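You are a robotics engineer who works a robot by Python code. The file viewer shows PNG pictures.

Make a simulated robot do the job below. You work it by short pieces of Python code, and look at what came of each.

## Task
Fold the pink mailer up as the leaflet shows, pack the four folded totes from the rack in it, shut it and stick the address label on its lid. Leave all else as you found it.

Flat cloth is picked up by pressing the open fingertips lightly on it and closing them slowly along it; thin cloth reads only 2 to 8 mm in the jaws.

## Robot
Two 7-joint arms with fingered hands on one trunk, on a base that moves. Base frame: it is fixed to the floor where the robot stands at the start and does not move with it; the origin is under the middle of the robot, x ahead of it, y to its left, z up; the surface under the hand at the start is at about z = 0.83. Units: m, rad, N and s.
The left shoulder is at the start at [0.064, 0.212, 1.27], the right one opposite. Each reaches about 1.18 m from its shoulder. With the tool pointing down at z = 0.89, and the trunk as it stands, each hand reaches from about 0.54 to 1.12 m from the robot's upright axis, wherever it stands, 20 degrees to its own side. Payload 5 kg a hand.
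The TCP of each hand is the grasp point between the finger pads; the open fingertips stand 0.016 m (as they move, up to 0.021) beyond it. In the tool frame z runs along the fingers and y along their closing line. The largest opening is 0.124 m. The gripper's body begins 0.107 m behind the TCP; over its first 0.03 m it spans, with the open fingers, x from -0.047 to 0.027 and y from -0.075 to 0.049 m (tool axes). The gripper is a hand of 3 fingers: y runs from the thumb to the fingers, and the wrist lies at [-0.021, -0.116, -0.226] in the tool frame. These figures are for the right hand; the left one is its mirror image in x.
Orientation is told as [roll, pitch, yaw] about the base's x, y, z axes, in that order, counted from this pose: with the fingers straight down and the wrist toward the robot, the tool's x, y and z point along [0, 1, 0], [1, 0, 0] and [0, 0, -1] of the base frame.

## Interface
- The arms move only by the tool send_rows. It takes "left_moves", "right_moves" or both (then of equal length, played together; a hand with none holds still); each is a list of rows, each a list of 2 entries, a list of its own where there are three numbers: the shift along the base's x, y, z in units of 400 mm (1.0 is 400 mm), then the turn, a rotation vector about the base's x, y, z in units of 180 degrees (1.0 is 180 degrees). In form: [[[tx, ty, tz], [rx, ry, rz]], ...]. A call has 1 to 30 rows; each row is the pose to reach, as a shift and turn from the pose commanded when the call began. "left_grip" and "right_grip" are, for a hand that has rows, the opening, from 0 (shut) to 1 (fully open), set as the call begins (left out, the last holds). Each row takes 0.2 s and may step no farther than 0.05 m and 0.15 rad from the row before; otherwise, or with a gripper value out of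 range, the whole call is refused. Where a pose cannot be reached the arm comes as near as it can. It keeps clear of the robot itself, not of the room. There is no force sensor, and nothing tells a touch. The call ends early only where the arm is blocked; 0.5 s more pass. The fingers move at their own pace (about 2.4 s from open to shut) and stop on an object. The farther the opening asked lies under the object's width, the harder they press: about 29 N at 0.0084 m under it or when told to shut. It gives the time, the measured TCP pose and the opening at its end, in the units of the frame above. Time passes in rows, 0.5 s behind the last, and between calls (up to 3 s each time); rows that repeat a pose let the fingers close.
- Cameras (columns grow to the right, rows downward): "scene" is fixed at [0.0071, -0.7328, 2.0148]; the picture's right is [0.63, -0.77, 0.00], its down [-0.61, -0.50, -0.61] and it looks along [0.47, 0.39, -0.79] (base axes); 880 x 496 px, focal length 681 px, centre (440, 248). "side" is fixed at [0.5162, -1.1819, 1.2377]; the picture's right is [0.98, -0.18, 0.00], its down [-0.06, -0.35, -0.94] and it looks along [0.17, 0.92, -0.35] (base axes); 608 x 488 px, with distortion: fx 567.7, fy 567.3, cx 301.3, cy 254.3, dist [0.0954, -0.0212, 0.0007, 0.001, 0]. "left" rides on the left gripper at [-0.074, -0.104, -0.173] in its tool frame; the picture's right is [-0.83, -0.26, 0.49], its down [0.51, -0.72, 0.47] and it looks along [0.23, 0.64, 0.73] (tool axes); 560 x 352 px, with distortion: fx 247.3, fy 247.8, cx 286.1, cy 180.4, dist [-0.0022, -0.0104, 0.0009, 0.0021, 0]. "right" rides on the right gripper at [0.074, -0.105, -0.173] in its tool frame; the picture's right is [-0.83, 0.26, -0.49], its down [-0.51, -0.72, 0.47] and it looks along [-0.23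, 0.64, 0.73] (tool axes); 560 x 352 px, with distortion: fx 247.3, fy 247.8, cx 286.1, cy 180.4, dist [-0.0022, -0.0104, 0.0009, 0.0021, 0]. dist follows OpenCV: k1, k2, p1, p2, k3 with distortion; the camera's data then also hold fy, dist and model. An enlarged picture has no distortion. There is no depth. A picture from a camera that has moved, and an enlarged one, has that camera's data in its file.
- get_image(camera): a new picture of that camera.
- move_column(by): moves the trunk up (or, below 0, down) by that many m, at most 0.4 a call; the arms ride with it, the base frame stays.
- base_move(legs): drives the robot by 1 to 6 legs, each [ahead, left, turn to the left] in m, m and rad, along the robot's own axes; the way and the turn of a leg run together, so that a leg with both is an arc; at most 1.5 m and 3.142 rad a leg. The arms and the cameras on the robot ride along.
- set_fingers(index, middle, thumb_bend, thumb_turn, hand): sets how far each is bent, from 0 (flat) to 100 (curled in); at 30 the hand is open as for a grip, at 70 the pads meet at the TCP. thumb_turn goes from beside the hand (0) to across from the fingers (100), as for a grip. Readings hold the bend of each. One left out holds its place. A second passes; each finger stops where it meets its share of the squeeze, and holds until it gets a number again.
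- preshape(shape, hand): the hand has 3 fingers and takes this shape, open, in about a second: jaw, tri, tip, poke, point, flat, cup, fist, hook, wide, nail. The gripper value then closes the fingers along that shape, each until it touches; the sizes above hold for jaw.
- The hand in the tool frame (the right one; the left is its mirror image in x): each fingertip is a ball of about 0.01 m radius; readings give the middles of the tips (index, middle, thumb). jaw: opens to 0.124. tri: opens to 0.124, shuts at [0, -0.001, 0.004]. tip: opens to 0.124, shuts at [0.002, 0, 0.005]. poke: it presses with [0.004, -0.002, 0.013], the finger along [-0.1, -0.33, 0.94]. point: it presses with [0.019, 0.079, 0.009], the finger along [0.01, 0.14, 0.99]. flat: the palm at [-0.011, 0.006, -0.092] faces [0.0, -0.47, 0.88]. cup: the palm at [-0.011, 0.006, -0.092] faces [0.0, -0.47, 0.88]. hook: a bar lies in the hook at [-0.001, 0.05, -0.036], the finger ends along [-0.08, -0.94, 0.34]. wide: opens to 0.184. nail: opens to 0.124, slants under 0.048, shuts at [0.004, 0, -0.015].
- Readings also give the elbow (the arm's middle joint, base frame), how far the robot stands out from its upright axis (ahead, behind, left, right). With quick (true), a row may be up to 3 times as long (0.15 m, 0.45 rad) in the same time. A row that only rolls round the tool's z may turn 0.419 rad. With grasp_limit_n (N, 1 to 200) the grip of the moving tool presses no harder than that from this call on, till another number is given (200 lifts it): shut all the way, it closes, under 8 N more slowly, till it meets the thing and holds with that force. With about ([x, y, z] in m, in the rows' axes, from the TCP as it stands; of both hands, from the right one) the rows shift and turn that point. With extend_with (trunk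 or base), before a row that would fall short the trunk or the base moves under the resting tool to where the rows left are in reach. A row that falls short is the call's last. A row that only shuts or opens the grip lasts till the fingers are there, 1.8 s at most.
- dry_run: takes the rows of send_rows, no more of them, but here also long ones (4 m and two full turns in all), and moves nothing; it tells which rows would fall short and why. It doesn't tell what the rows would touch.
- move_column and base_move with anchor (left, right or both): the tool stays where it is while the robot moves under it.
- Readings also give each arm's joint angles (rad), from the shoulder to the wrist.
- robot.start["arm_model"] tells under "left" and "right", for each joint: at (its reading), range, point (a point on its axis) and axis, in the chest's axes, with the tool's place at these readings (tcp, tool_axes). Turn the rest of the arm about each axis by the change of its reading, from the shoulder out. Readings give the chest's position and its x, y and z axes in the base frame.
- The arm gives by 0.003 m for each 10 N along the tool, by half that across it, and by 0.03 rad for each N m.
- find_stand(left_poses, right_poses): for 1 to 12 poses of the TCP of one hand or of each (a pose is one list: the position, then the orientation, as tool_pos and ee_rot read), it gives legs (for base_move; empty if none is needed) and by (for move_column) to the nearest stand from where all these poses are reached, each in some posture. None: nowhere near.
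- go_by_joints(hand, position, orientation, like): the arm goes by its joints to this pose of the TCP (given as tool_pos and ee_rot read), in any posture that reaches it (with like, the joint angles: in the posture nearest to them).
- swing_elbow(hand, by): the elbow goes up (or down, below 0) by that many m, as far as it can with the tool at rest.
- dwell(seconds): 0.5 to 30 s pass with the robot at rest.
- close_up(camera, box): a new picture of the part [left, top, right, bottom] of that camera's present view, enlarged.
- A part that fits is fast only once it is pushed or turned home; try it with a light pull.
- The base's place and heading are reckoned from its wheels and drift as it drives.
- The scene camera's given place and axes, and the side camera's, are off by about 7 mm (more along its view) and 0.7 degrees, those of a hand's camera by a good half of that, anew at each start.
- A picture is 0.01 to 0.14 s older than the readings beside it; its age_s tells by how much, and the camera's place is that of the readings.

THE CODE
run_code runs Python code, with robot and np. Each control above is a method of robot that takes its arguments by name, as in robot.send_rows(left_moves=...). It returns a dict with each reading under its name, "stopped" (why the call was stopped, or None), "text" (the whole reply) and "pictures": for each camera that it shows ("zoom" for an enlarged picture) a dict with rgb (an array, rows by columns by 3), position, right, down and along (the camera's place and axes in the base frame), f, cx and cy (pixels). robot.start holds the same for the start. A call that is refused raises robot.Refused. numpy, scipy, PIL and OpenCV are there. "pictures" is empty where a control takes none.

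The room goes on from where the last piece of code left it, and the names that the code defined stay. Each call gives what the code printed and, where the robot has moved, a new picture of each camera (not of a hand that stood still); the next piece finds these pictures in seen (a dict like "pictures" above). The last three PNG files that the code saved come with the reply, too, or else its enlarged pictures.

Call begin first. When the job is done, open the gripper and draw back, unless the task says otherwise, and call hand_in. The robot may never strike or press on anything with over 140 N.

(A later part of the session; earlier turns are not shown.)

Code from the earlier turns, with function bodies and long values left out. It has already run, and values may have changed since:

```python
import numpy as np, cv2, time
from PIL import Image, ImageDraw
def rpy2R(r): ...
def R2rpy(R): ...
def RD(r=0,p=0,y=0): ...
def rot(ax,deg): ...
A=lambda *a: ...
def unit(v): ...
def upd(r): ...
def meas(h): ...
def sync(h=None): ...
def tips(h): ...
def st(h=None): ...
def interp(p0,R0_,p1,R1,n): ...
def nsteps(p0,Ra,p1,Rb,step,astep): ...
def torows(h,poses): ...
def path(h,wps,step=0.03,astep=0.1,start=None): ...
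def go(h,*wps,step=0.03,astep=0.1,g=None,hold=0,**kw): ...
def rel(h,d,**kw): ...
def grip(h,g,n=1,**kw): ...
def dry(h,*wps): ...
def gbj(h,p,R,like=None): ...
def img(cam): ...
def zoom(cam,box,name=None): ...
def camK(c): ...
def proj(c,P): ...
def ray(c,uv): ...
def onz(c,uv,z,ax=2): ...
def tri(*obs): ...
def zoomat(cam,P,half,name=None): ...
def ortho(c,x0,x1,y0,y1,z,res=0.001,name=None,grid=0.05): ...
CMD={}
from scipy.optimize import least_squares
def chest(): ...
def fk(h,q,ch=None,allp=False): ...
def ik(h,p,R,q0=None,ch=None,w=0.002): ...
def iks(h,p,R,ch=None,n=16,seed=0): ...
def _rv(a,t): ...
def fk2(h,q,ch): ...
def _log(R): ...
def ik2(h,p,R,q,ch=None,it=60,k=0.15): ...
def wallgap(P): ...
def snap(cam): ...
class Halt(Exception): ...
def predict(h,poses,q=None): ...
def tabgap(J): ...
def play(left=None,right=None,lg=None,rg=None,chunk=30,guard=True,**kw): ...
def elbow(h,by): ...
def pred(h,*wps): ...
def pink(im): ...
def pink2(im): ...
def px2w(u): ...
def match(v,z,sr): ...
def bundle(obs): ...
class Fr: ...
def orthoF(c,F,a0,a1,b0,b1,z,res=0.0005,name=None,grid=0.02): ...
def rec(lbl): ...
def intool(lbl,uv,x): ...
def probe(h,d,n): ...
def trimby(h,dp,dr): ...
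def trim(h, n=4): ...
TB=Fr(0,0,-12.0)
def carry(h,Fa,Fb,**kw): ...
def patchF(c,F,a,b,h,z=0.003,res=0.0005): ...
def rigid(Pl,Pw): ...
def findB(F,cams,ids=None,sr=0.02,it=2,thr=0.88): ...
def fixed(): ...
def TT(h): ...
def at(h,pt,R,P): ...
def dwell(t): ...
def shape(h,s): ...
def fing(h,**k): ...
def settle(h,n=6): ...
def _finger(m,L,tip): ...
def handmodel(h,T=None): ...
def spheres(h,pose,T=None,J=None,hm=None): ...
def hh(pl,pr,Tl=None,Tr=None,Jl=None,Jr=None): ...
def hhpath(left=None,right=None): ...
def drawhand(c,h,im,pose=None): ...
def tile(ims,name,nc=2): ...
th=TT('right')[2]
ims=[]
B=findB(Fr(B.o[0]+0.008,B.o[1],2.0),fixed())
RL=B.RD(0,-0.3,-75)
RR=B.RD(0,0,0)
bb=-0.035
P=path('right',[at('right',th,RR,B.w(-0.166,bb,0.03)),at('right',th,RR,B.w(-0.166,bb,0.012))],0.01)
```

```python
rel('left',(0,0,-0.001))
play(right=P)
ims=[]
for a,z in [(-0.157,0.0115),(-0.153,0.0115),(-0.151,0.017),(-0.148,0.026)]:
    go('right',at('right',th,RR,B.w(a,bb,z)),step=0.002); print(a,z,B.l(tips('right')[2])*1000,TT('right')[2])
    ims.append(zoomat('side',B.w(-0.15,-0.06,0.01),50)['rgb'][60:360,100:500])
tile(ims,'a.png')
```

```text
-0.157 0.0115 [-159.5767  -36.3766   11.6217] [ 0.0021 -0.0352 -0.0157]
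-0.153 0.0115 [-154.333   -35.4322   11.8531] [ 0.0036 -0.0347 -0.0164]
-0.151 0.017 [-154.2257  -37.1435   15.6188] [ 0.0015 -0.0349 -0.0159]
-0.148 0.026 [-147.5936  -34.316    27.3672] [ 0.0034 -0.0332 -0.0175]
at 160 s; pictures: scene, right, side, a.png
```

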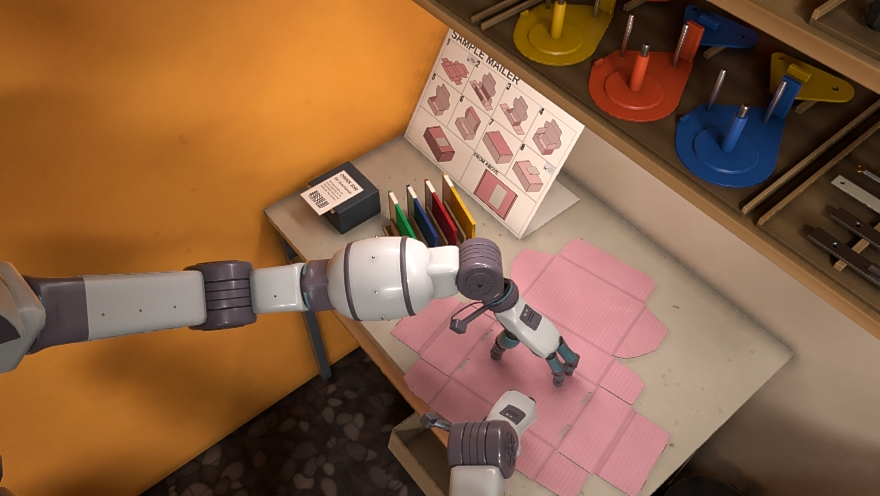

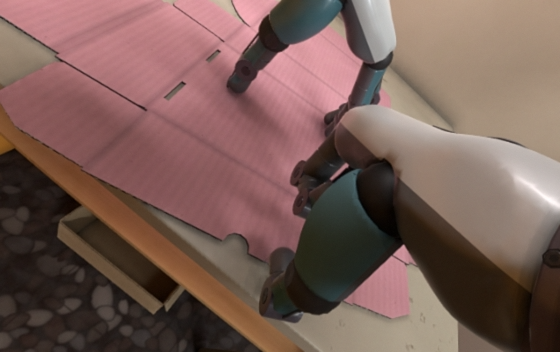

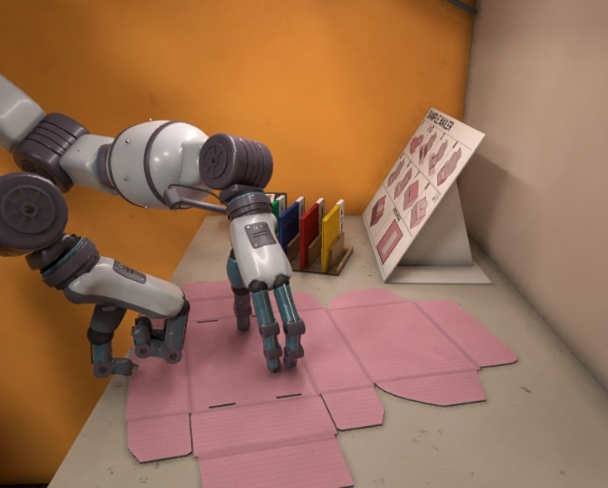

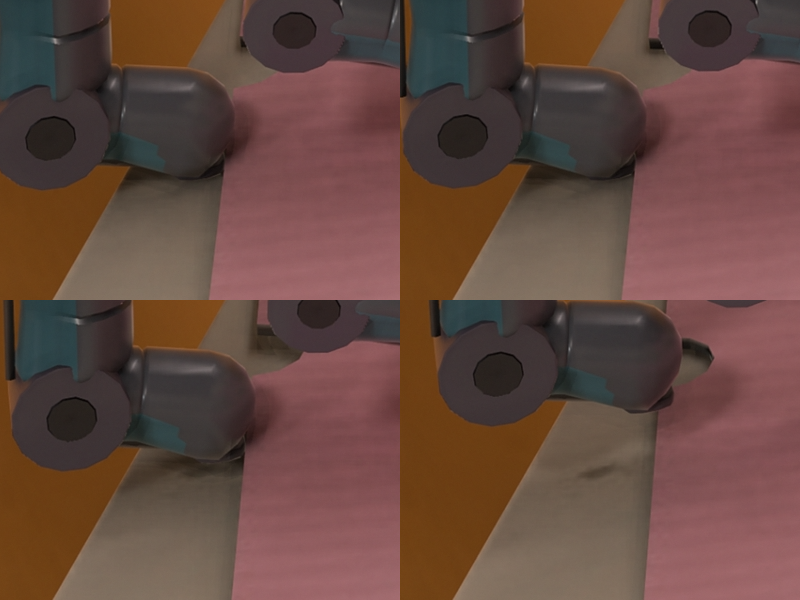

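```python
B=findB(B,fixed()); RR=B.RD(0,0,0)
go('right',at('right',th,RR,B.w(-0.164,bb,0.025)),at('right',th,RR,B.w(-0.164,bb,0.0115)),step=0.005)
ims=[]
for a,z in [(-0.154,0.0115),(-0.150,0.016),(-0.145,0.022),(-0.139,0.030)]:
    go('right',at('right',th,RR,B.w(a,bb,z)),step=0.002); print(a,z,B.l(tips('right')[2])*1000,TT('right')[2])
    ims.append(zoomat('side',B.w(-0.14,-0.06,0.01),50)['rgb'][60:360,100:500])
tile(ims,'a.png')
```

```text
Fr(0.5722,-0.4840,2.64) u,v [ 0.6603 -0.3545] used [0, 1, 2, 3, 5, 6, 7, 8, 10, 12, 13, 14, 15, 17, 19, 20, 21, 22, 23, 1, 2, 3, 4, 5, 6, 7, 8, 9, 10, 12, 13, 14, 16, 17, 19, 21, 22, 23] res [0.5, 0.0, 0.1, 0.1, 0.6, 0.1, 0.1, 0.1, 0.1, 0.1, 0.0, 0.4, 0.0, 0.1, 0.1, 0.5, 0.1, 0.6, 0.1, 0.0, 0.1, 0.4, 1.0, 1.0, 0.1, 1.5, 0.4, 1.0, 0.1, 0.5, 0.5, 0.5, 1.2, 0.6, 0.1, 0.1, 0.1, 0.6]
-0.154 0.0115 [-156.4565  -34.0972   11.4532] [ 0.0037 -0.0352 -0.0158]
-0.15 0.016 [-152.7331  -35.324    14.2513] [ 0.002  -0.0349 -0.0154]
-0.145 0.022 [-144.2276  -35.3632   22.1028] [ 0.0031 -0.0326 -0.0176]
-0.139 0.03 [-138.1468  -35.5438   30.17  ] [ 0.0031 -0.0326 -0.0176]
at 167 s; pictures: scene, right, side, a.png
```

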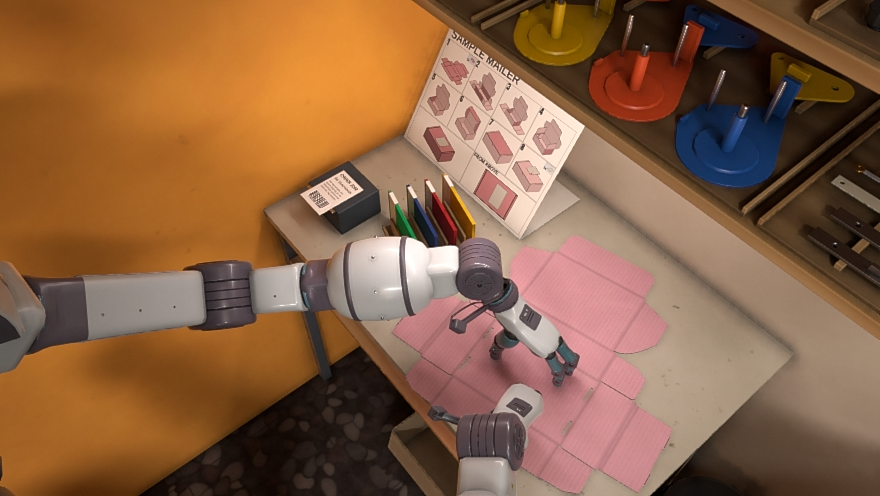

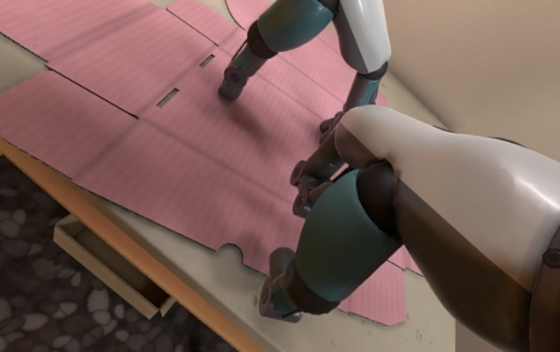

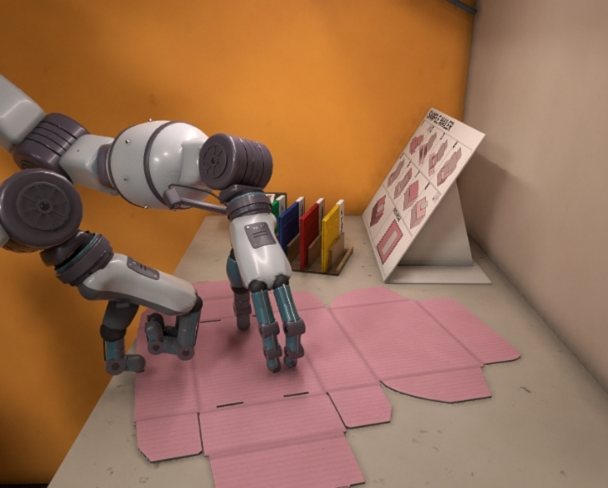

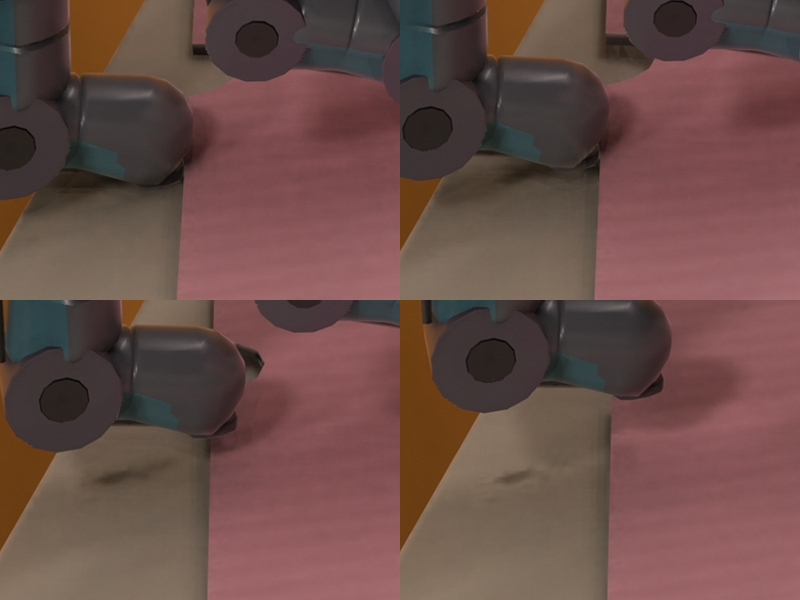

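```python
rel('right',(-0.02,0,0.05)); rel('left',(0,0,0.05))
go('left',(B.w(-0.03,0.13,0.13),B.RD(0,0,-60)))
B=findB(B,fixed())
go('right',(B.w(-0.03,-0.22,0.09),B.RD(0,0,-8)))
shape('right','point'); settle('right')
ix=TT('right')[0]; RR=B.RD(0,-5,-8)
go('right',at('right',ix,RR,B.w(0.090,-0.225,0.03)))
go('right',at('right',ix,RR,B.w(0.090,-0.225,0.0135)),step=0.005)
probe('right',(0,0,-0.001),4)
zoomat('side',B.w(0.08,-0.225,0.02),60,'a.png');
```

```text
Fr(0.5790,-0.4834,3.72) u,v [ 0.6669 -0.3524] used [1, 2, 3, 5, 6, 7, 8, 10, 12, 13, 14, 15, 17, 19, 20, 21, 22, 23, 0, 1, 2, 3, 4, 5, 6, 7, 8, 9, 10, 11, 12, 13, 14, 16, 17, 18, 19, 21, 22, 23] res [0.4, 0.0, 0.5, 0.2, 0.2, 0.2, 0.1, 0.1, 0.5, 0.5, 0.5, 0.2, 0.1, 0.0, 0.2, 0.0, 0.2, 0.1, 0.4, 0.9, 0.0, 0.5, 1.6, 1.0, 0.2, 1.5, 0.4, 0.5, 0.1, 0.5, 0.5, 0.2, 0.4, 1.1, 0.1, 0.3, 0.0, 0.0, 0.2, 0.6]
right bend [28.0, 100.0, 100.0, 87.0] tips [[0.0187, 0.0782, 0.0004], [-0.0137, -0.0097, -0.0688], [0.0229, 0.0368, -0.0322]]
cmd [  10.2187 -232.6712    6.0829] err [ 0.8  0.4 -1.6] [-0.2 -0.1  0.1] tipz [11.  72.2 39.8] [ 78.2   0.4  -9.7 -68.8  36.8 -32.2]
cmd [  10.2187 -232.6712    5.0829] err [ 2.   1.4 -1.3] [-0.2  0.   0.1] tipz [10.1 71.5 39. ] [ 78.2   0.4  -9.7 -68.8  36.8 -32.2]
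cmd [  10.2187 -232.6712    4.0829] err [ 1.7 -0.1 -1.9] [-0.2 -0.1  0.1] tipz [ 8.7 69.9 37.5] [ 78.2   0.4  -9.7 -68.8  36.8 -32.2]
cmd [  10.2187 -232.6712    3.0829] err [ 1.7 -0.4 -0.4] [-0.2 -0.1  0.2] tipz [ 9.2 70.4 38. ] [ 77.    0.3  -9.7 -68.8  36.8 -32.2]
at 180 s; pictures: scene, right, left, side, a.png
```

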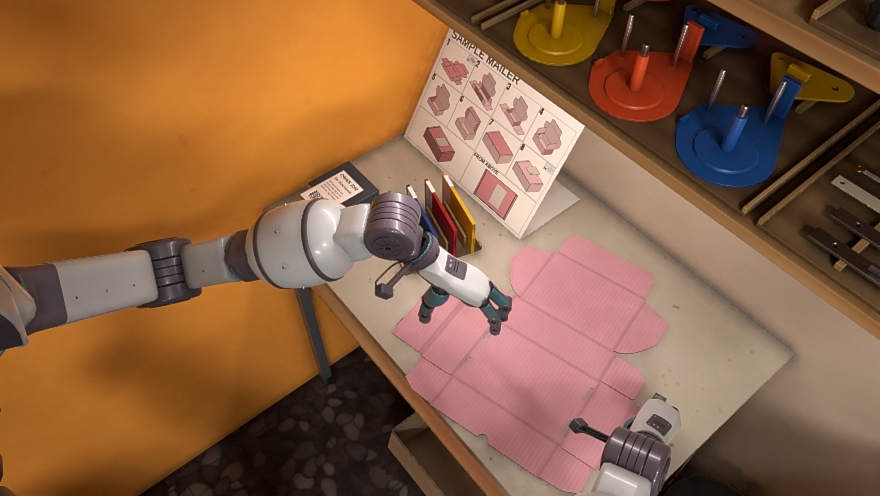

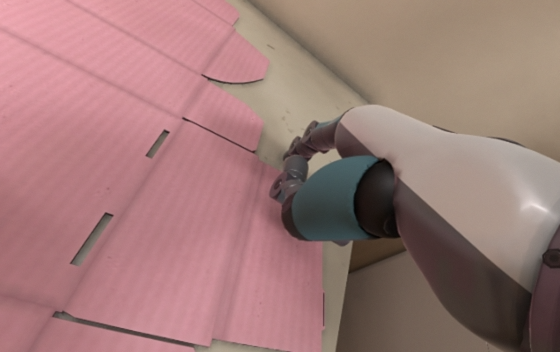

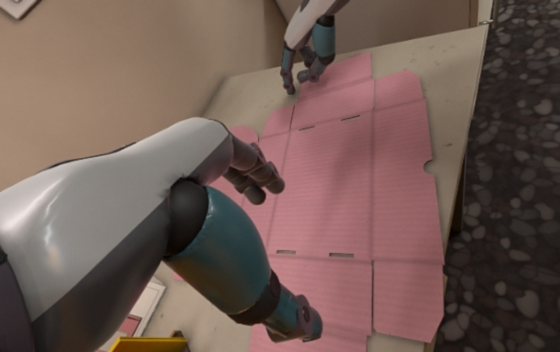

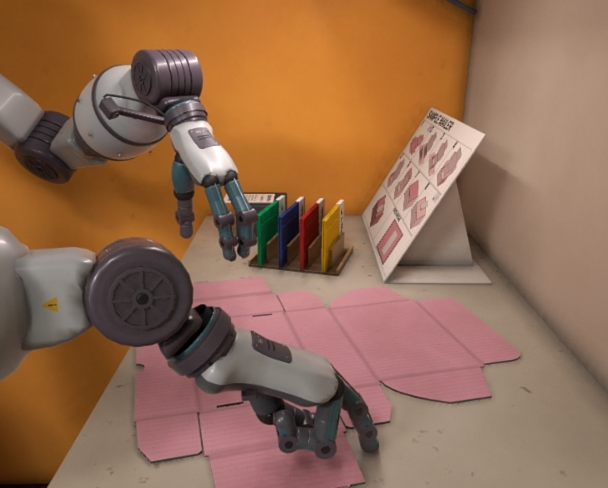

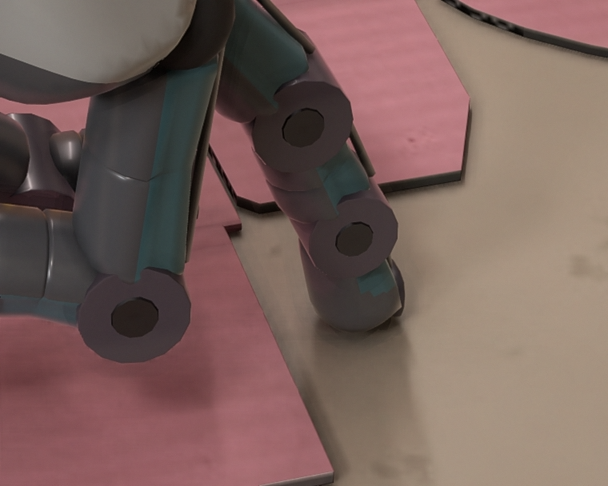

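```python
rel('right',(0,0,0.0012))
p0=CMD['right'][0].copy()
go('right',p0+B.R@A(-0.04,0.002,0),p0+B.R@A(-0.078,0.010,0),step=0.006); st('right')
B=findB(Fr(B.o[0]-0.025,B.o[1]+0.01,B.deg-10),fixed(),sr=0.03); Image.new('RGB',(8,8)).save('n.png')
```

```text
right pos [ 0.527  -0.7102  0.8332] rpy [-0.1 -5.4 -4.2] gap 0.1191 err mm [ 1.1 -0.2 -0.6] deg [-0.1 -0.4  0.1] bend [29.0, 100.0, 99.0, 87.0]
   q [0.766, 0.761, -0.817, 1.524, 0.642, -0.834, 0.442] elb [-0.0446, -0.8029, 1.0877] tips [[0.605, -0.6968, 0.8406], [0.5099, -0.7226, 0.9008], [0.5622, -0.6897, 0.8687]]
Fr(0.5531,-0.4679,-5.93) u,v [ 0.6383 -0.3427] used [1, 2, 3, 4, 5, 6, 7, 8, 10, 13, 15, 17, 19, 20, 22, 23, 0, 1, 5, 6, 7, 8, 9, 10, 11, 12, 13, 14, 16, 17, 18, 20, 21, 22, 23] res [0.0, 0.0, 0.0, 1.1, 0.5, 0.5, 0.0, 0.5, 0.5, 0.0, 0.7, 0.0, 1.0, 0.0, 0.5, 0.5, 0.0, 0.5, 0.7, 0.5, 1.5, 0.5, 1.1, 0.5, 0.5, 0.0, 0.5, 0.5, 0.5, 0.5, 0.7, 0.0, 0.0, 0.5, 0.7]
at 183 s; pictures: scene, right, side, n.png
```

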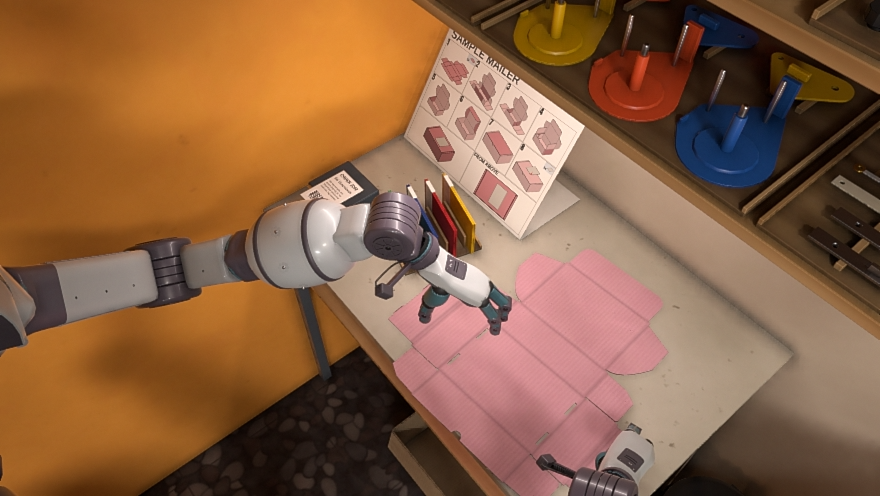

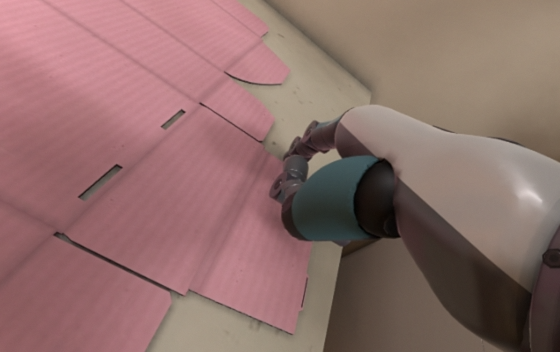

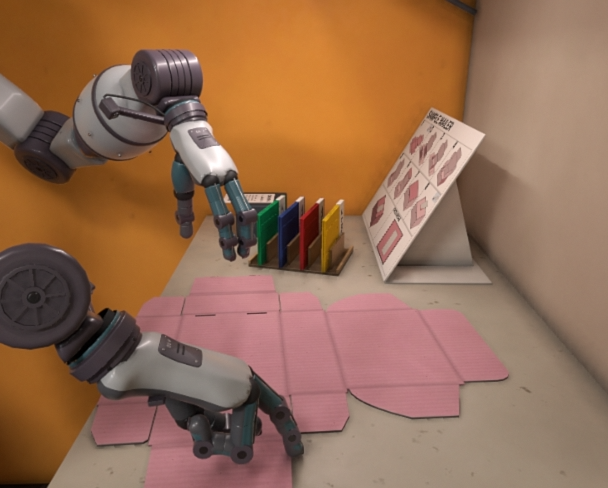

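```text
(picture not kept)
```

```python
p0=CMD['right'][0].copy()
go('right',p0+B.R@A(-0.05,-0.003,0),step=0.006)
rel('right',(0.006,0,0)); rel('right',(0,0,0.05))
B=findB(Fr(B.o[0]-0.02,B.o[1]+0.012,B.deg-7),fixed(),sr=0.03)
c=zoom('scene',[340,220,690,496]); orthoF(c,B,-0.2,0.4,-0.32,0.36,0.003,0.0008,'a.png',grid=0.04);
```

```text
Fr(0.5346,-0.4616,-13.79) u,v [ 0.6189 -0.3404] used [0, 1, 2, 3, 4, 5, 6, 7, 8, 10, 13, 15, 16, 17, 19, 20, 22, 23, 0, 5, 6, 7, 8, 9, 10, 11, 12, 13, 14, 16, 17, 18, 19, 20, 21, 22, 23] res [2.1, 0.6, 0.5, 0.1, 1.4, 0.9, 0.6, 0.5, 0.7, 0.1, 0.2, 0.9, 0.9, 0.1, 1.1, 0.5, 0.9, 0.6, 0.5, 0.4, 0.6, 1.2, 0.6, 1.3, 0.6, 0.5, 0.5, 0.2, 0.8, 0.9, 1.1, 0.2, 0.6, 0.2, 0.4, 0.5, 1.0]
at 187 s; pictures: scene, right, side, a.png
```

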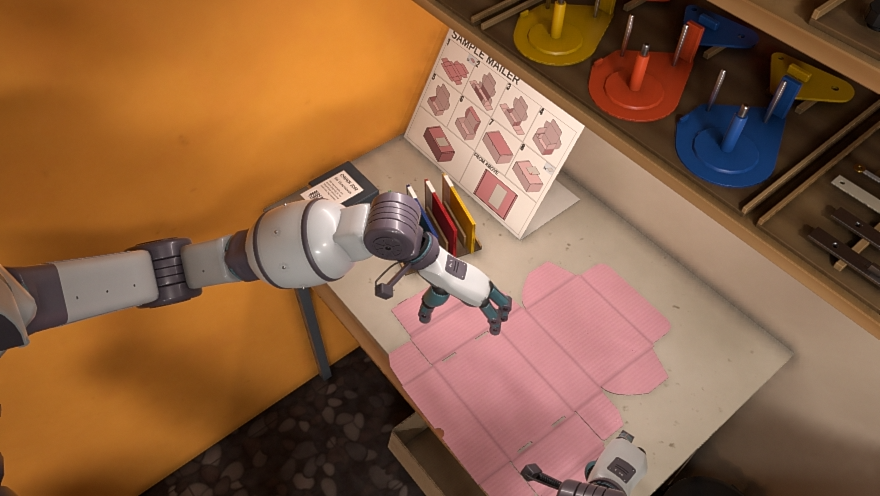

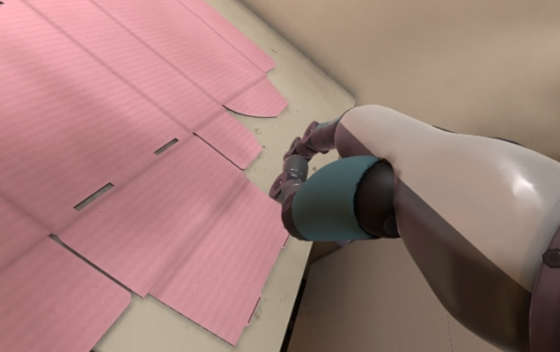

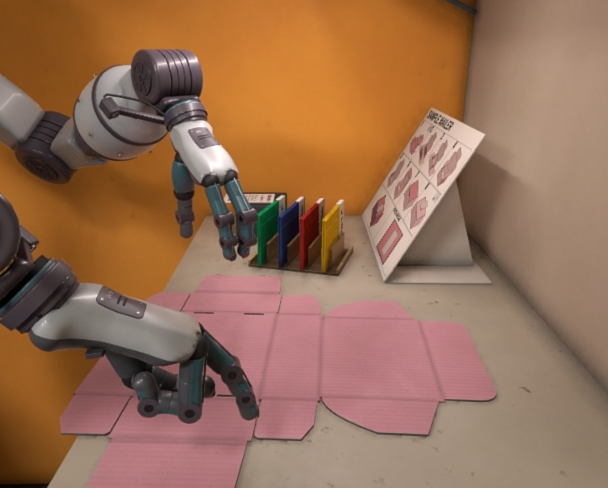

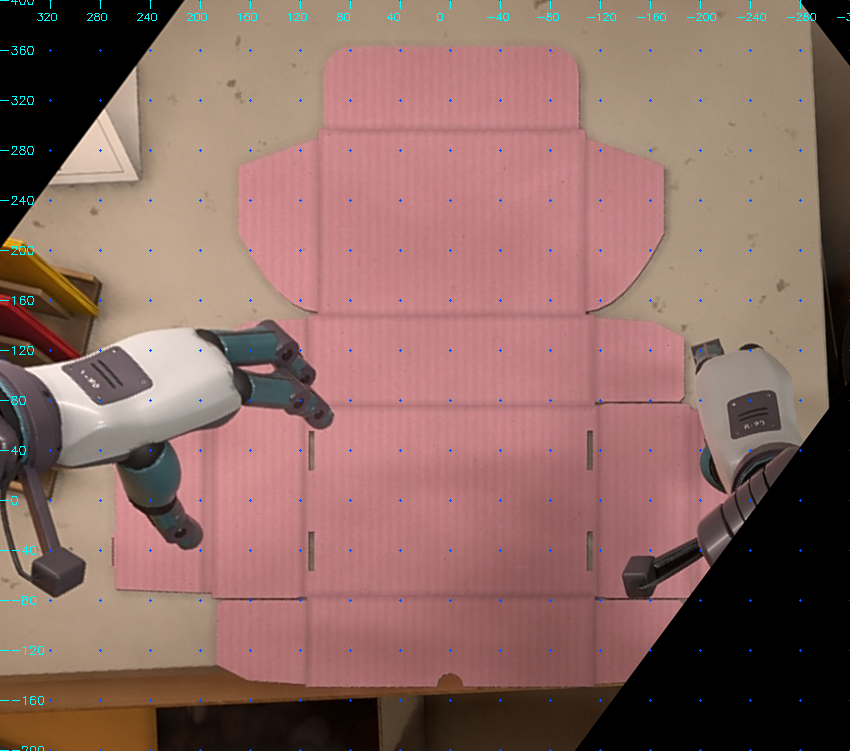

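```python
RL=B.RD(0,-0.3,-72)
go('left',(B.w(0.012,0.065,0.04),RL)); go('left',B.w(0.012,0.065,0.0150),step=0.005); st('left'); print(B.l(tips('left')))
go('right',(B.w(-0.17,-0.12,0.10),B.RD(0,-15,0)))
def thumbnail(h):
    shape(h,'nail'); grip(h,1.0,n=3); settle(h); grip(h,0.36,n=4); settle(h); fing(h,index=100,middle=100); settle(h)
thumbnail('right'); th=TT('right')[2]
bb=-0.06
go('right',at('right',th,B.RD(0,-30,0),B.w(-0.18,bb,0.03))); trim('right',2)
go('right',at('right',th,B.RD(0,-30,0),B.w(-0.18,bb,-0.015)),at('right',th,B.RD(0,-30,0),B.w(-0.145,bb,-0.015)),step=0.01)
def fw(thd,r,b): # ball centre against the outside of the front wall standing at angle thd
    t=np.radians(thd); return B.w(-0.076-r*np.cos(t)-0.012*np.sin(t),b,0.0015+r*np.sin(t)-0.012*np.cos(t))
W=[at('right',th,B.RD(0,-30,0),B.w(-0.144,bb,0.014))]+[at('right',th,B.RD(0,-30+30*min(1,(t-21)/69),0),fw(t,max(0.058,0.068-(t-21)*0.0005),bb)) for t in range(30,131,10)]
hhpath(right=path('right',W,0.02))
zoomat('side',B.w(-0.13,bb,0.02),70,'a.png');
```

```text
left pos [ 0.5619 -0.4021  0.8486] rpy [  0.4  -0.9 -85.9] gap 0.1049 err mm [ 0.2 -0.7  4.1] deg [-0.6 -0.4 -0.1] bend [36.0, 36.0, 36.0, 98.0]
   q [0.829, 0.37, -0.716, 1.391, 1.091, -1.197, -0.707] elb [0.263, 0.0315, 1.0305] tips [[0.5584, -0.465, 0.8445], [0.5825, -0.463, 0.8447], [0.5572, -0.3387, 0.8447]]
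[[ 0.024   0.0024  0.015 ]
 [ 0.0468  0.0101  0.0152]
 [-0.0073  0.1247  0.0152]]
right bend [30.0, 93.0, 34.0, 97.0] tips [[-0.0002, 0.0701, 0.0031], [-0.0132, -0.004, -0.057], [0.0007, -0.0722, 0.0022]]
right bend [66.0, 93.0, 47.0, 100.0] tips [[0.0031, 0.032, -0.0146], [-0.0131, -0.0033, -0.0568], [0.0036, -0.0337, -0.0168]]
right bend [100.0, 100.0, 46.0, 98.0] tips [[0.0089, -0.0062, -0.0705], [-0.0133, -0.0092, -0.0696], [0.0036, -0.0337, -0.0168]]
trim right [-0.2 -0.7 -1.3] [-0.03  0.1   0.07]
hand-hand (34.8, 'index1', 'index1', 12) lowest [(0.1, 'index3'), (-18.9, 'thumb2')] ikerr 0.0 margin L 0.77 R 0.48 wall 0.257
at 207 s; pictures: scene, right, left, side, a.png
```

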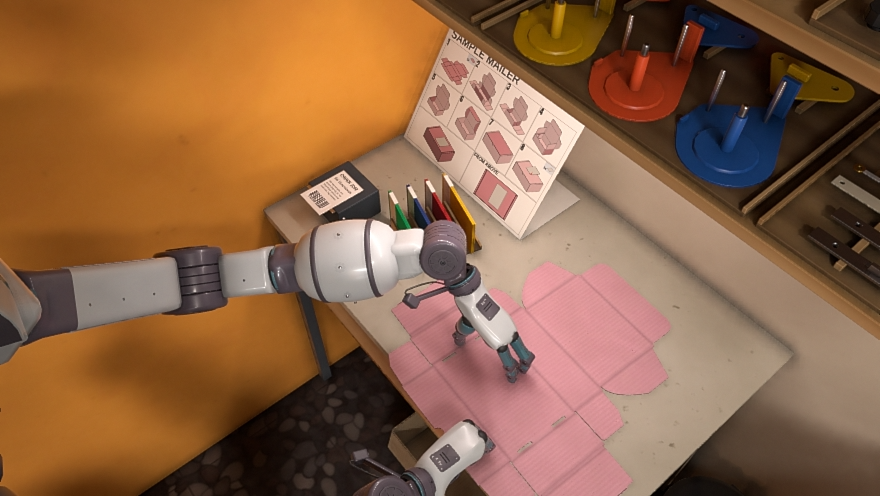

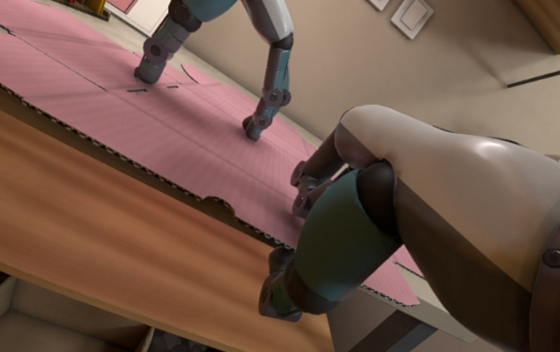

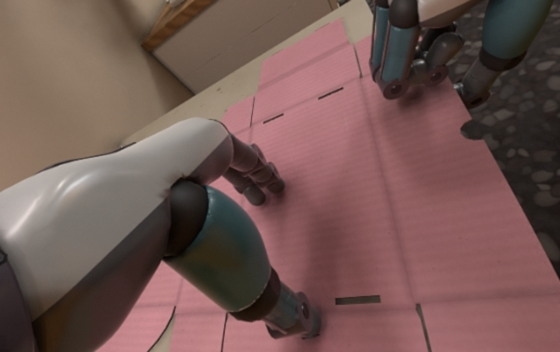

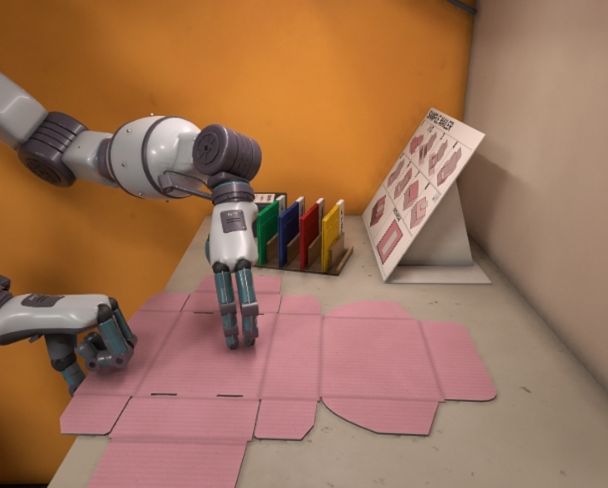

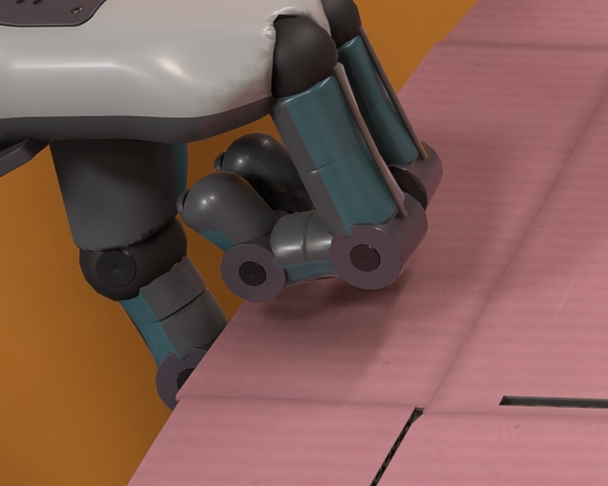

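```python
go('right',*W[:3],step=0.006); st('right'); i1=zoomat('side',B.w(-0.09,-0.1,0.03),110)['rgb']
go('right',*W[3:8],step=0.008); st('right'); i2=zoomat('side',B.w(-0.09,-0.1,0.03),110)['rgb']
go('right',W[6],W[5],W[4],W[3],at('right',th,B.RD(0,-20,0),B.w(-0.17,bb,0.04)),step=0.012)
z3=zoomat('side',B.w(-0.09,-0.1,0.03),110)
tile([i1,i2,z3['rgb']],'a.png')
```

```text
right pos [ 0.4308 -0.5011  0.855 ] rpy [  0.1 -22.5 -13.5] gap 0.0465 err mm [-0.2  0.6 -1.3] deg [-0.1 -0.7  0.3] bend [100.0, 100.0, 44.0, 98.0]
   q [0.436, 0.639, -0.834, 2.023, -0.229, -1.077, 1.075] elb [-0.1234, -0.7331, 0.9934] tips [[0.4011, -0.4849, 0.9178], [0.3936, -0.5059, 0.9158], [0.394, -0.4903, 0.8569]]
right pos [ 0.4664 -0.511   0.8709] rpy [  0.1  -0.5 -13.5] gap 0.0468 err mm [-0.3 -0.6 -1.3] deg [ 0.  -0.5  0.3] bend [100.0, 100.0, 44.0, 98.0]
   q [0.677, 0.576, -0.819, 1.881, 0.297, -1.349, 0.845] elb [-0.0257, -0.7333, 1.0246] tips [[0.4619, -0.5009, 0.9414], [0.4538, -0.5218, 0.9404], [0.433, -0.501, 0.887]]
at 213 s; pictures: scene, right, side, a.png
```

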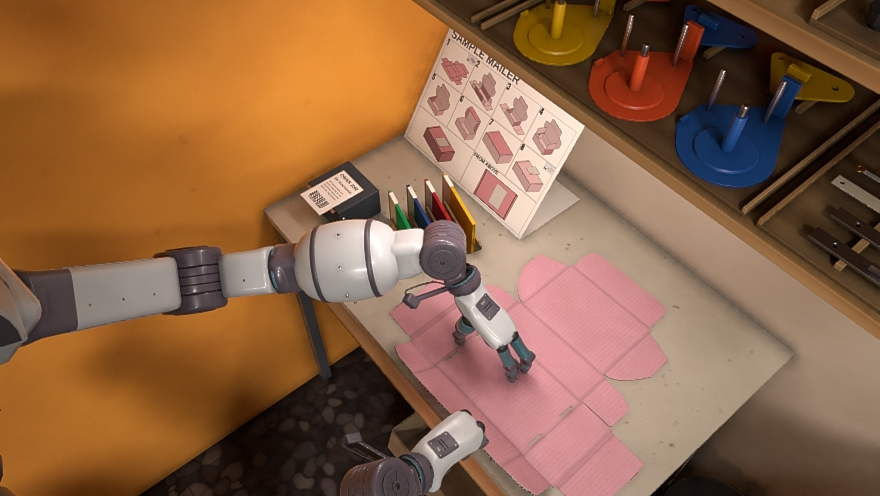

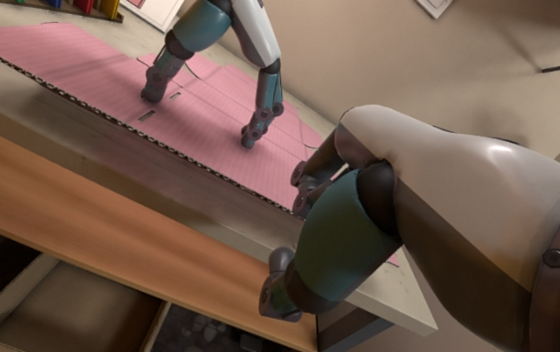

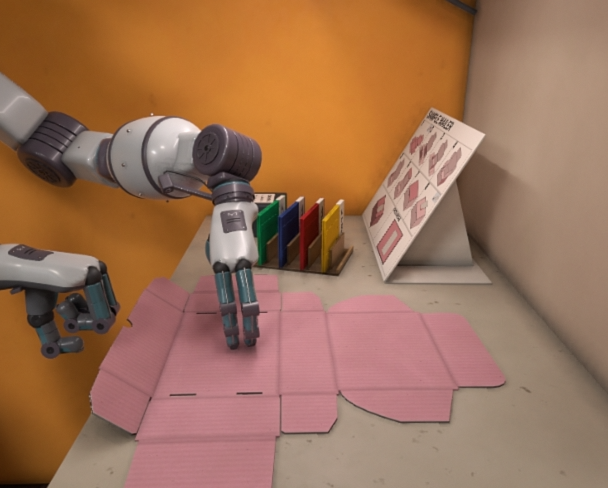

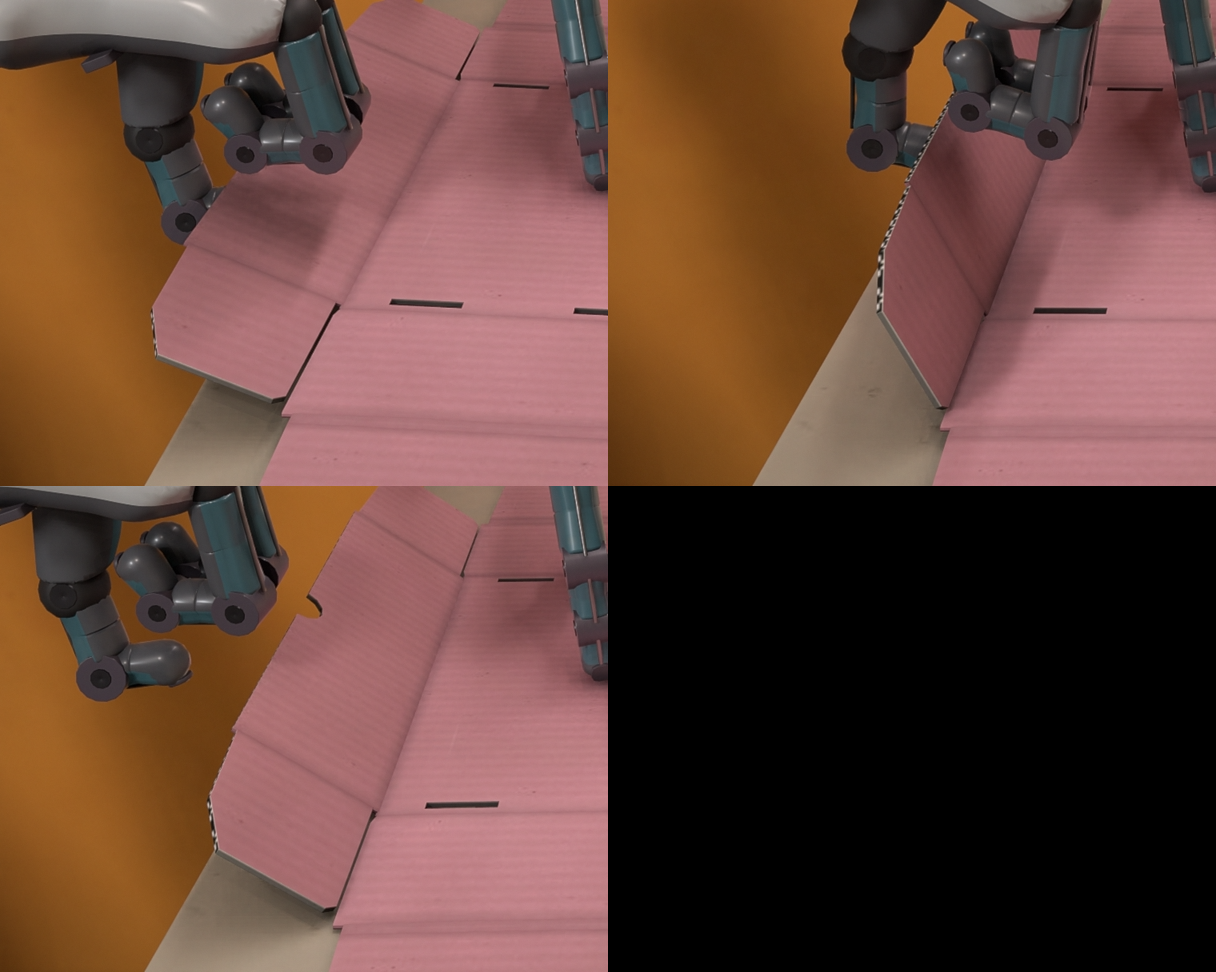

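```python
lib7=r'''
# panels in flat coordinates (mm): name: parent, hinge point, outward direction, outline
PAN={}
def _addp(n,par,hp,out,poly): PAN[n]=(par,np.array(hp,float)/1000,np.array(out,float),np.array(poly,float)/1000)
_addp('base',None,(0,0),(1,0),[(-76,-117),(76,-117),(76,117),(-76,117)])
_addp('F','base',(-76,0),(-1,0),[(-76,-114),(-149,-114),(-149,-10),(-139,0),(-149,10),(-149,114),(-76,114)])
_addp('K','base',(76,0),(1,0),[(76,-114),(149,-114),(149,114),(76,114)])
_addp('lid','K',(149,0),(1,0),[(149,-106),(296,-106),(296,106),(149,106)])
_addp('tuck','lid',(296,0),(1,0),[(296,-101),(348,-101),(359,-96),(363,-86),(363,86),(359,96),(348,101),(296,101)])
for s_,sg in(('L',1),('R',-1)):
    m=lambda P:[(a,b*sg) for a,b in P]
    _addp('eF'+s_,'F',(0,114*sg),(0,sg),m([(-79,114),(-79,183),(-82,186),(-132,186),(-143,161),(-146,114)]))
    _addp('eK'+s_,'K',(0,114*sg),(0,sg),m([(79,114),(79,183),(82,186),(132,186),(143,161),(146,114)]))
    _addp('o'+s_,'base',(0,117.5*sg),(0,sg),m([(-77,117.5),(-77,190),(77,190),(77,117.5)]))
    _addp('s'+s_,'o'+s_,(0,190*sg),(0,sg),m([(-73,190),(-73,197),(73,197),(73,190)]))
    _addp('i'+s_,'s'+s_,(0,197*sg),(0,sg),m([(-73,197),(-71,268),(71,268),(73,197)]))
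    _addp('w'+s_,'lid',(0,106*sg),(0,sg),m([(151,106),(155,121),(165,134),(185,152),(212,170),(267,170),(289,106)]))
ANG={k:0.0 for k in PAN}
def ptf(n,ang):
    par,hp,out,poly=PAN[n]
    if par is None: return np.eye(3),np.zeros(3)
    Rp,tp=ptf(par,ang); R=rot(np.cross(np.r_[out,0],A(0,0,1)),ang[n]) if abs(ang[n])>1e-9 else np.eye(3); h=np.r_[hp,0.0015]
    return Rp@R,Rp@(h-R@h)+tp
def ppt(n,a,b,off=0.0,ang=None,F=None):
    # flat point (m), off = distance from the mid-plane toward the inner face
    ang={**ANG,**(ang or {})}; R,t=ptf(n,ang); return (F or B).w(R@A(a,b,0.0015+off)+t)
def pout(n,ang=None,F=None,off=0.0):
    ang={**ANG,**(ang or {})}; R,t=ptf(n,ang); P=PAN[n][3]; return (F or B).w(np.c_[P,np.full(len(P),0.0015+off)]@R.T+t)
def overlay(c,name=None,ang=None,F=None,only=None,hands=False):
    im=np.ascontiguousarray(c['rgb']).copy()
    for n in (only or PAN):
        u=proj(c,pout(n,ang,F)); cv2.polylines(im,[np.round(u*16).astype(np.int32)],True,(0,255,255),1,cv2.LINE_AA,4)
    if hands:
        for h in('left','right'): drawhand(c,h,im)
    if name: Image.fromarray(im).save(name)
    return im
def fitang(obs,names,frame=False):
    # obs: (picture, panel, a mm, b mm, (u,v))
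    global B
    def mk(x):
        G=Fr(B.o[0]+x[-3]/1000,B.o[1]+x[-2]/1000,B.deg+x[-1]) if frame else B
        return dict(zip(names,x)),G
    def f(x):
        an,G=mk(x); r=[]
        for c,n,a,b,uv in obs:
            P=ppt(n,a/1000,b/1000,0,an,G); r+=list((proj(c,P)[0]-uv)*np.linalg.norm(P-c['position'])/c['f']*1000)
        return np.r_[r,0.01*(x-x0)]
    x0=np.array([ANG[n] for n in names]+([0,0,0] if frame else []),float)
    s=least_squares(f,x0); an,G=mk(s.x); ANG.update(an); B=G
    print({k:round(float(v),1) for k,v in an.items()},B,'res mm',np.linalg.norm(f(s.x)[:2*len(obs)].reshape(-1,2),axis=1).round(1))
def pdist(P,n,ang=None,F=None):
    ang={**ANG,**(ang or {})}; R,t=ptf(n,ang); Q=((F or B).l(P)-t)@R; poly=(PAN[n][3]*1000).astype(np.float32)
    d=np.array([max(0,-cv2.pointPolygonTest(poly,(float(q[0]*1000),float(q[1]*1000)),True))/1000 for q in Q])
    return np.hypot(d,Q[:,2]-0.0015)-0.0015
def hp(h,pose,ang=None,F=None,T=None,thr=0.012,skip=()):
    P,r,N=spheres(h,pose,T); out=[]
    for n in PAN:
        if n in skip: continue
        d=pdist(P,n,ang,F)-r
        seen=set()
        for i in np.argsort(d):
            if d[i]>=thr: break
            if N[i] not in seen: seen.add(N[i]); out.append((n,N[i],round(float(d[i])*1000,1)))
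    return out
'''
open('lib7.py','w').write(lib7); exec(lib7)
fx=fixed(); B=findB(Fr(B.o[0]+0.012,B.o[1]-0.001,B.deg+6),fx,ids=[0,1,2,3,5,6,7,8,9,10,11,12,13,14,16,17,18,19,22,23])
fitang([(z3,'eFR',-132,-186,(216,365)),(z3,'F',-149,-114,(233,244))],['F'])
overlay(fx[1],'a.png');
```

```text
Fr(0.5487,-0.4624,-9.02) u,v [ 0.6328 -0.3382] used [1, 2, 3, 5, 6, 7, 8, 10, 12, 13, 16, 17, 19, 22, 23, 1, 2, 3, 5, 6, 7, 8, 9, 10, 11, 12, 13, 14, 16, 17, 18, 19, 22, 23] res [0.4, 0.1, 0.2, 0.4, 0.4, 0.4, 0.5, 0.1, 0.2, 0.3, 0.5, 0.1, 0.1, 0.5, 0.4, 1.6, 0.1, 0.2, 0.4, 0.4, 1.6, 0.1, 2.0, 0.1, 0.8, 0.4, 0.3, 0.4, 0.5, 0.5, 2.5, 0.1, 1.0, 0.9]
{'F': 35.8} Fr(0.5487,-0.4624,-9.02) res mm [1.5 1.6]
at 213 s; pictures: a.png
```

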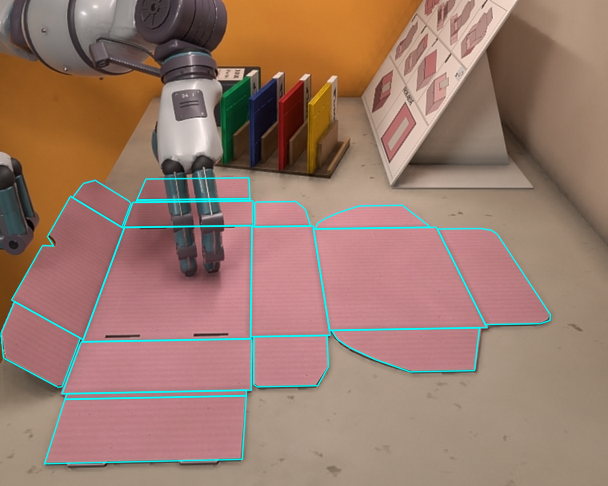

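```python
rel('left',(0,0,0.025)); grip('left',1.0); settle('left')
RL=B.RD(0,-1.0,-85)
go('left',(B.w(0.022,0.0,0.035),RL)); go('left',B.w(0.022,0.0,0.0125),step=0.005); st('left'); print(B.l(tips('left')))
go('right',(B.w(-0.26,-0.03,0.03),B.RD(0,-55,0)))
shape('right','point'); settle('right'); ix=TT('right')[0]
def fwp(t,r=0.056,b=-0.025): return ppt('F',-0.076-r,b,-0.0118,{'F':t})
W=[at('right',ix,B.RD(0,-62+22*(t-30)/95,0),fwp(t)) for t in range(30,126,5)]
for t,w in list(zip(range(30,126,5),W))[::3]: print(t,hp('right',w,{'F':max(t,36)}),hp('left',CMD['left'],{'F':t},skip=['base']))
hhpath(right=W)
```

```text
left bend [30.0, 30.0, 34.0, 97.0] tips [[-0.0074, 0.0713, 0.0036], [0.0154, 0.0709, 0.0049], [-0.0002, -0.0723, 0.0015]]
left pos [ 0.5697 -0.4667  0.8469] rpy [  0.3  -1.7 -94.1] gap 0.1148 err mm [-0.7 -0.9  4.9] deg [-0.7 -0.3 -0.1] bend [30.0, 31.0, 34.0, 97.0]
   q [0.916, 0.246, -0.75, 1.203, 1.15, -1.215, -0.88] elb [0.2851, -0.036, 1.0518] tips [[0.5572, -0.5374, 0.8454], [0.5804, -0.5383, 0.8447], [0.5747, -0.3947, 0.8432]]
[[ 0.0201 -0.0727  0.0159]
 [ 0.0432 -0.07    0.0152]
 [ 0.0151  0.071   0.0137]]
right bend [28.0, 100.0, 100.0, 86.0] tips [[0.0192, 0.0775, -0.0003], [-0.0146, -0.0087, -0.0694], [0.0239, 0.0366, -0.0323]]
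30 [('F', 'index3', 5.6), ('F', 'index2', 8.2)] []
45 [('F', 'index3', -0.2), ('F', 'index2', 4.5)] []
60 [('F', 'index3', -0.2), ('F', 'index2', 8.1)] []
75 [('F', 'index3', -0.2), ('F', 'index2', 11.6)] []
90 [('F', 'index3', -0.2)] []
105 [('F', 'index3', -0.2)] []
120 [('F', 'index3', -0.2)] []
hand-hand (55.3, 'index1', 'index3', 19) lowest [(-1.2, 'thumb3'), (-100.6, 'wrist')] ikerr 0.0 margin L 0.65 R 0.57 wall 0.317
at 228 s; pictures: scene, right, left, side
```

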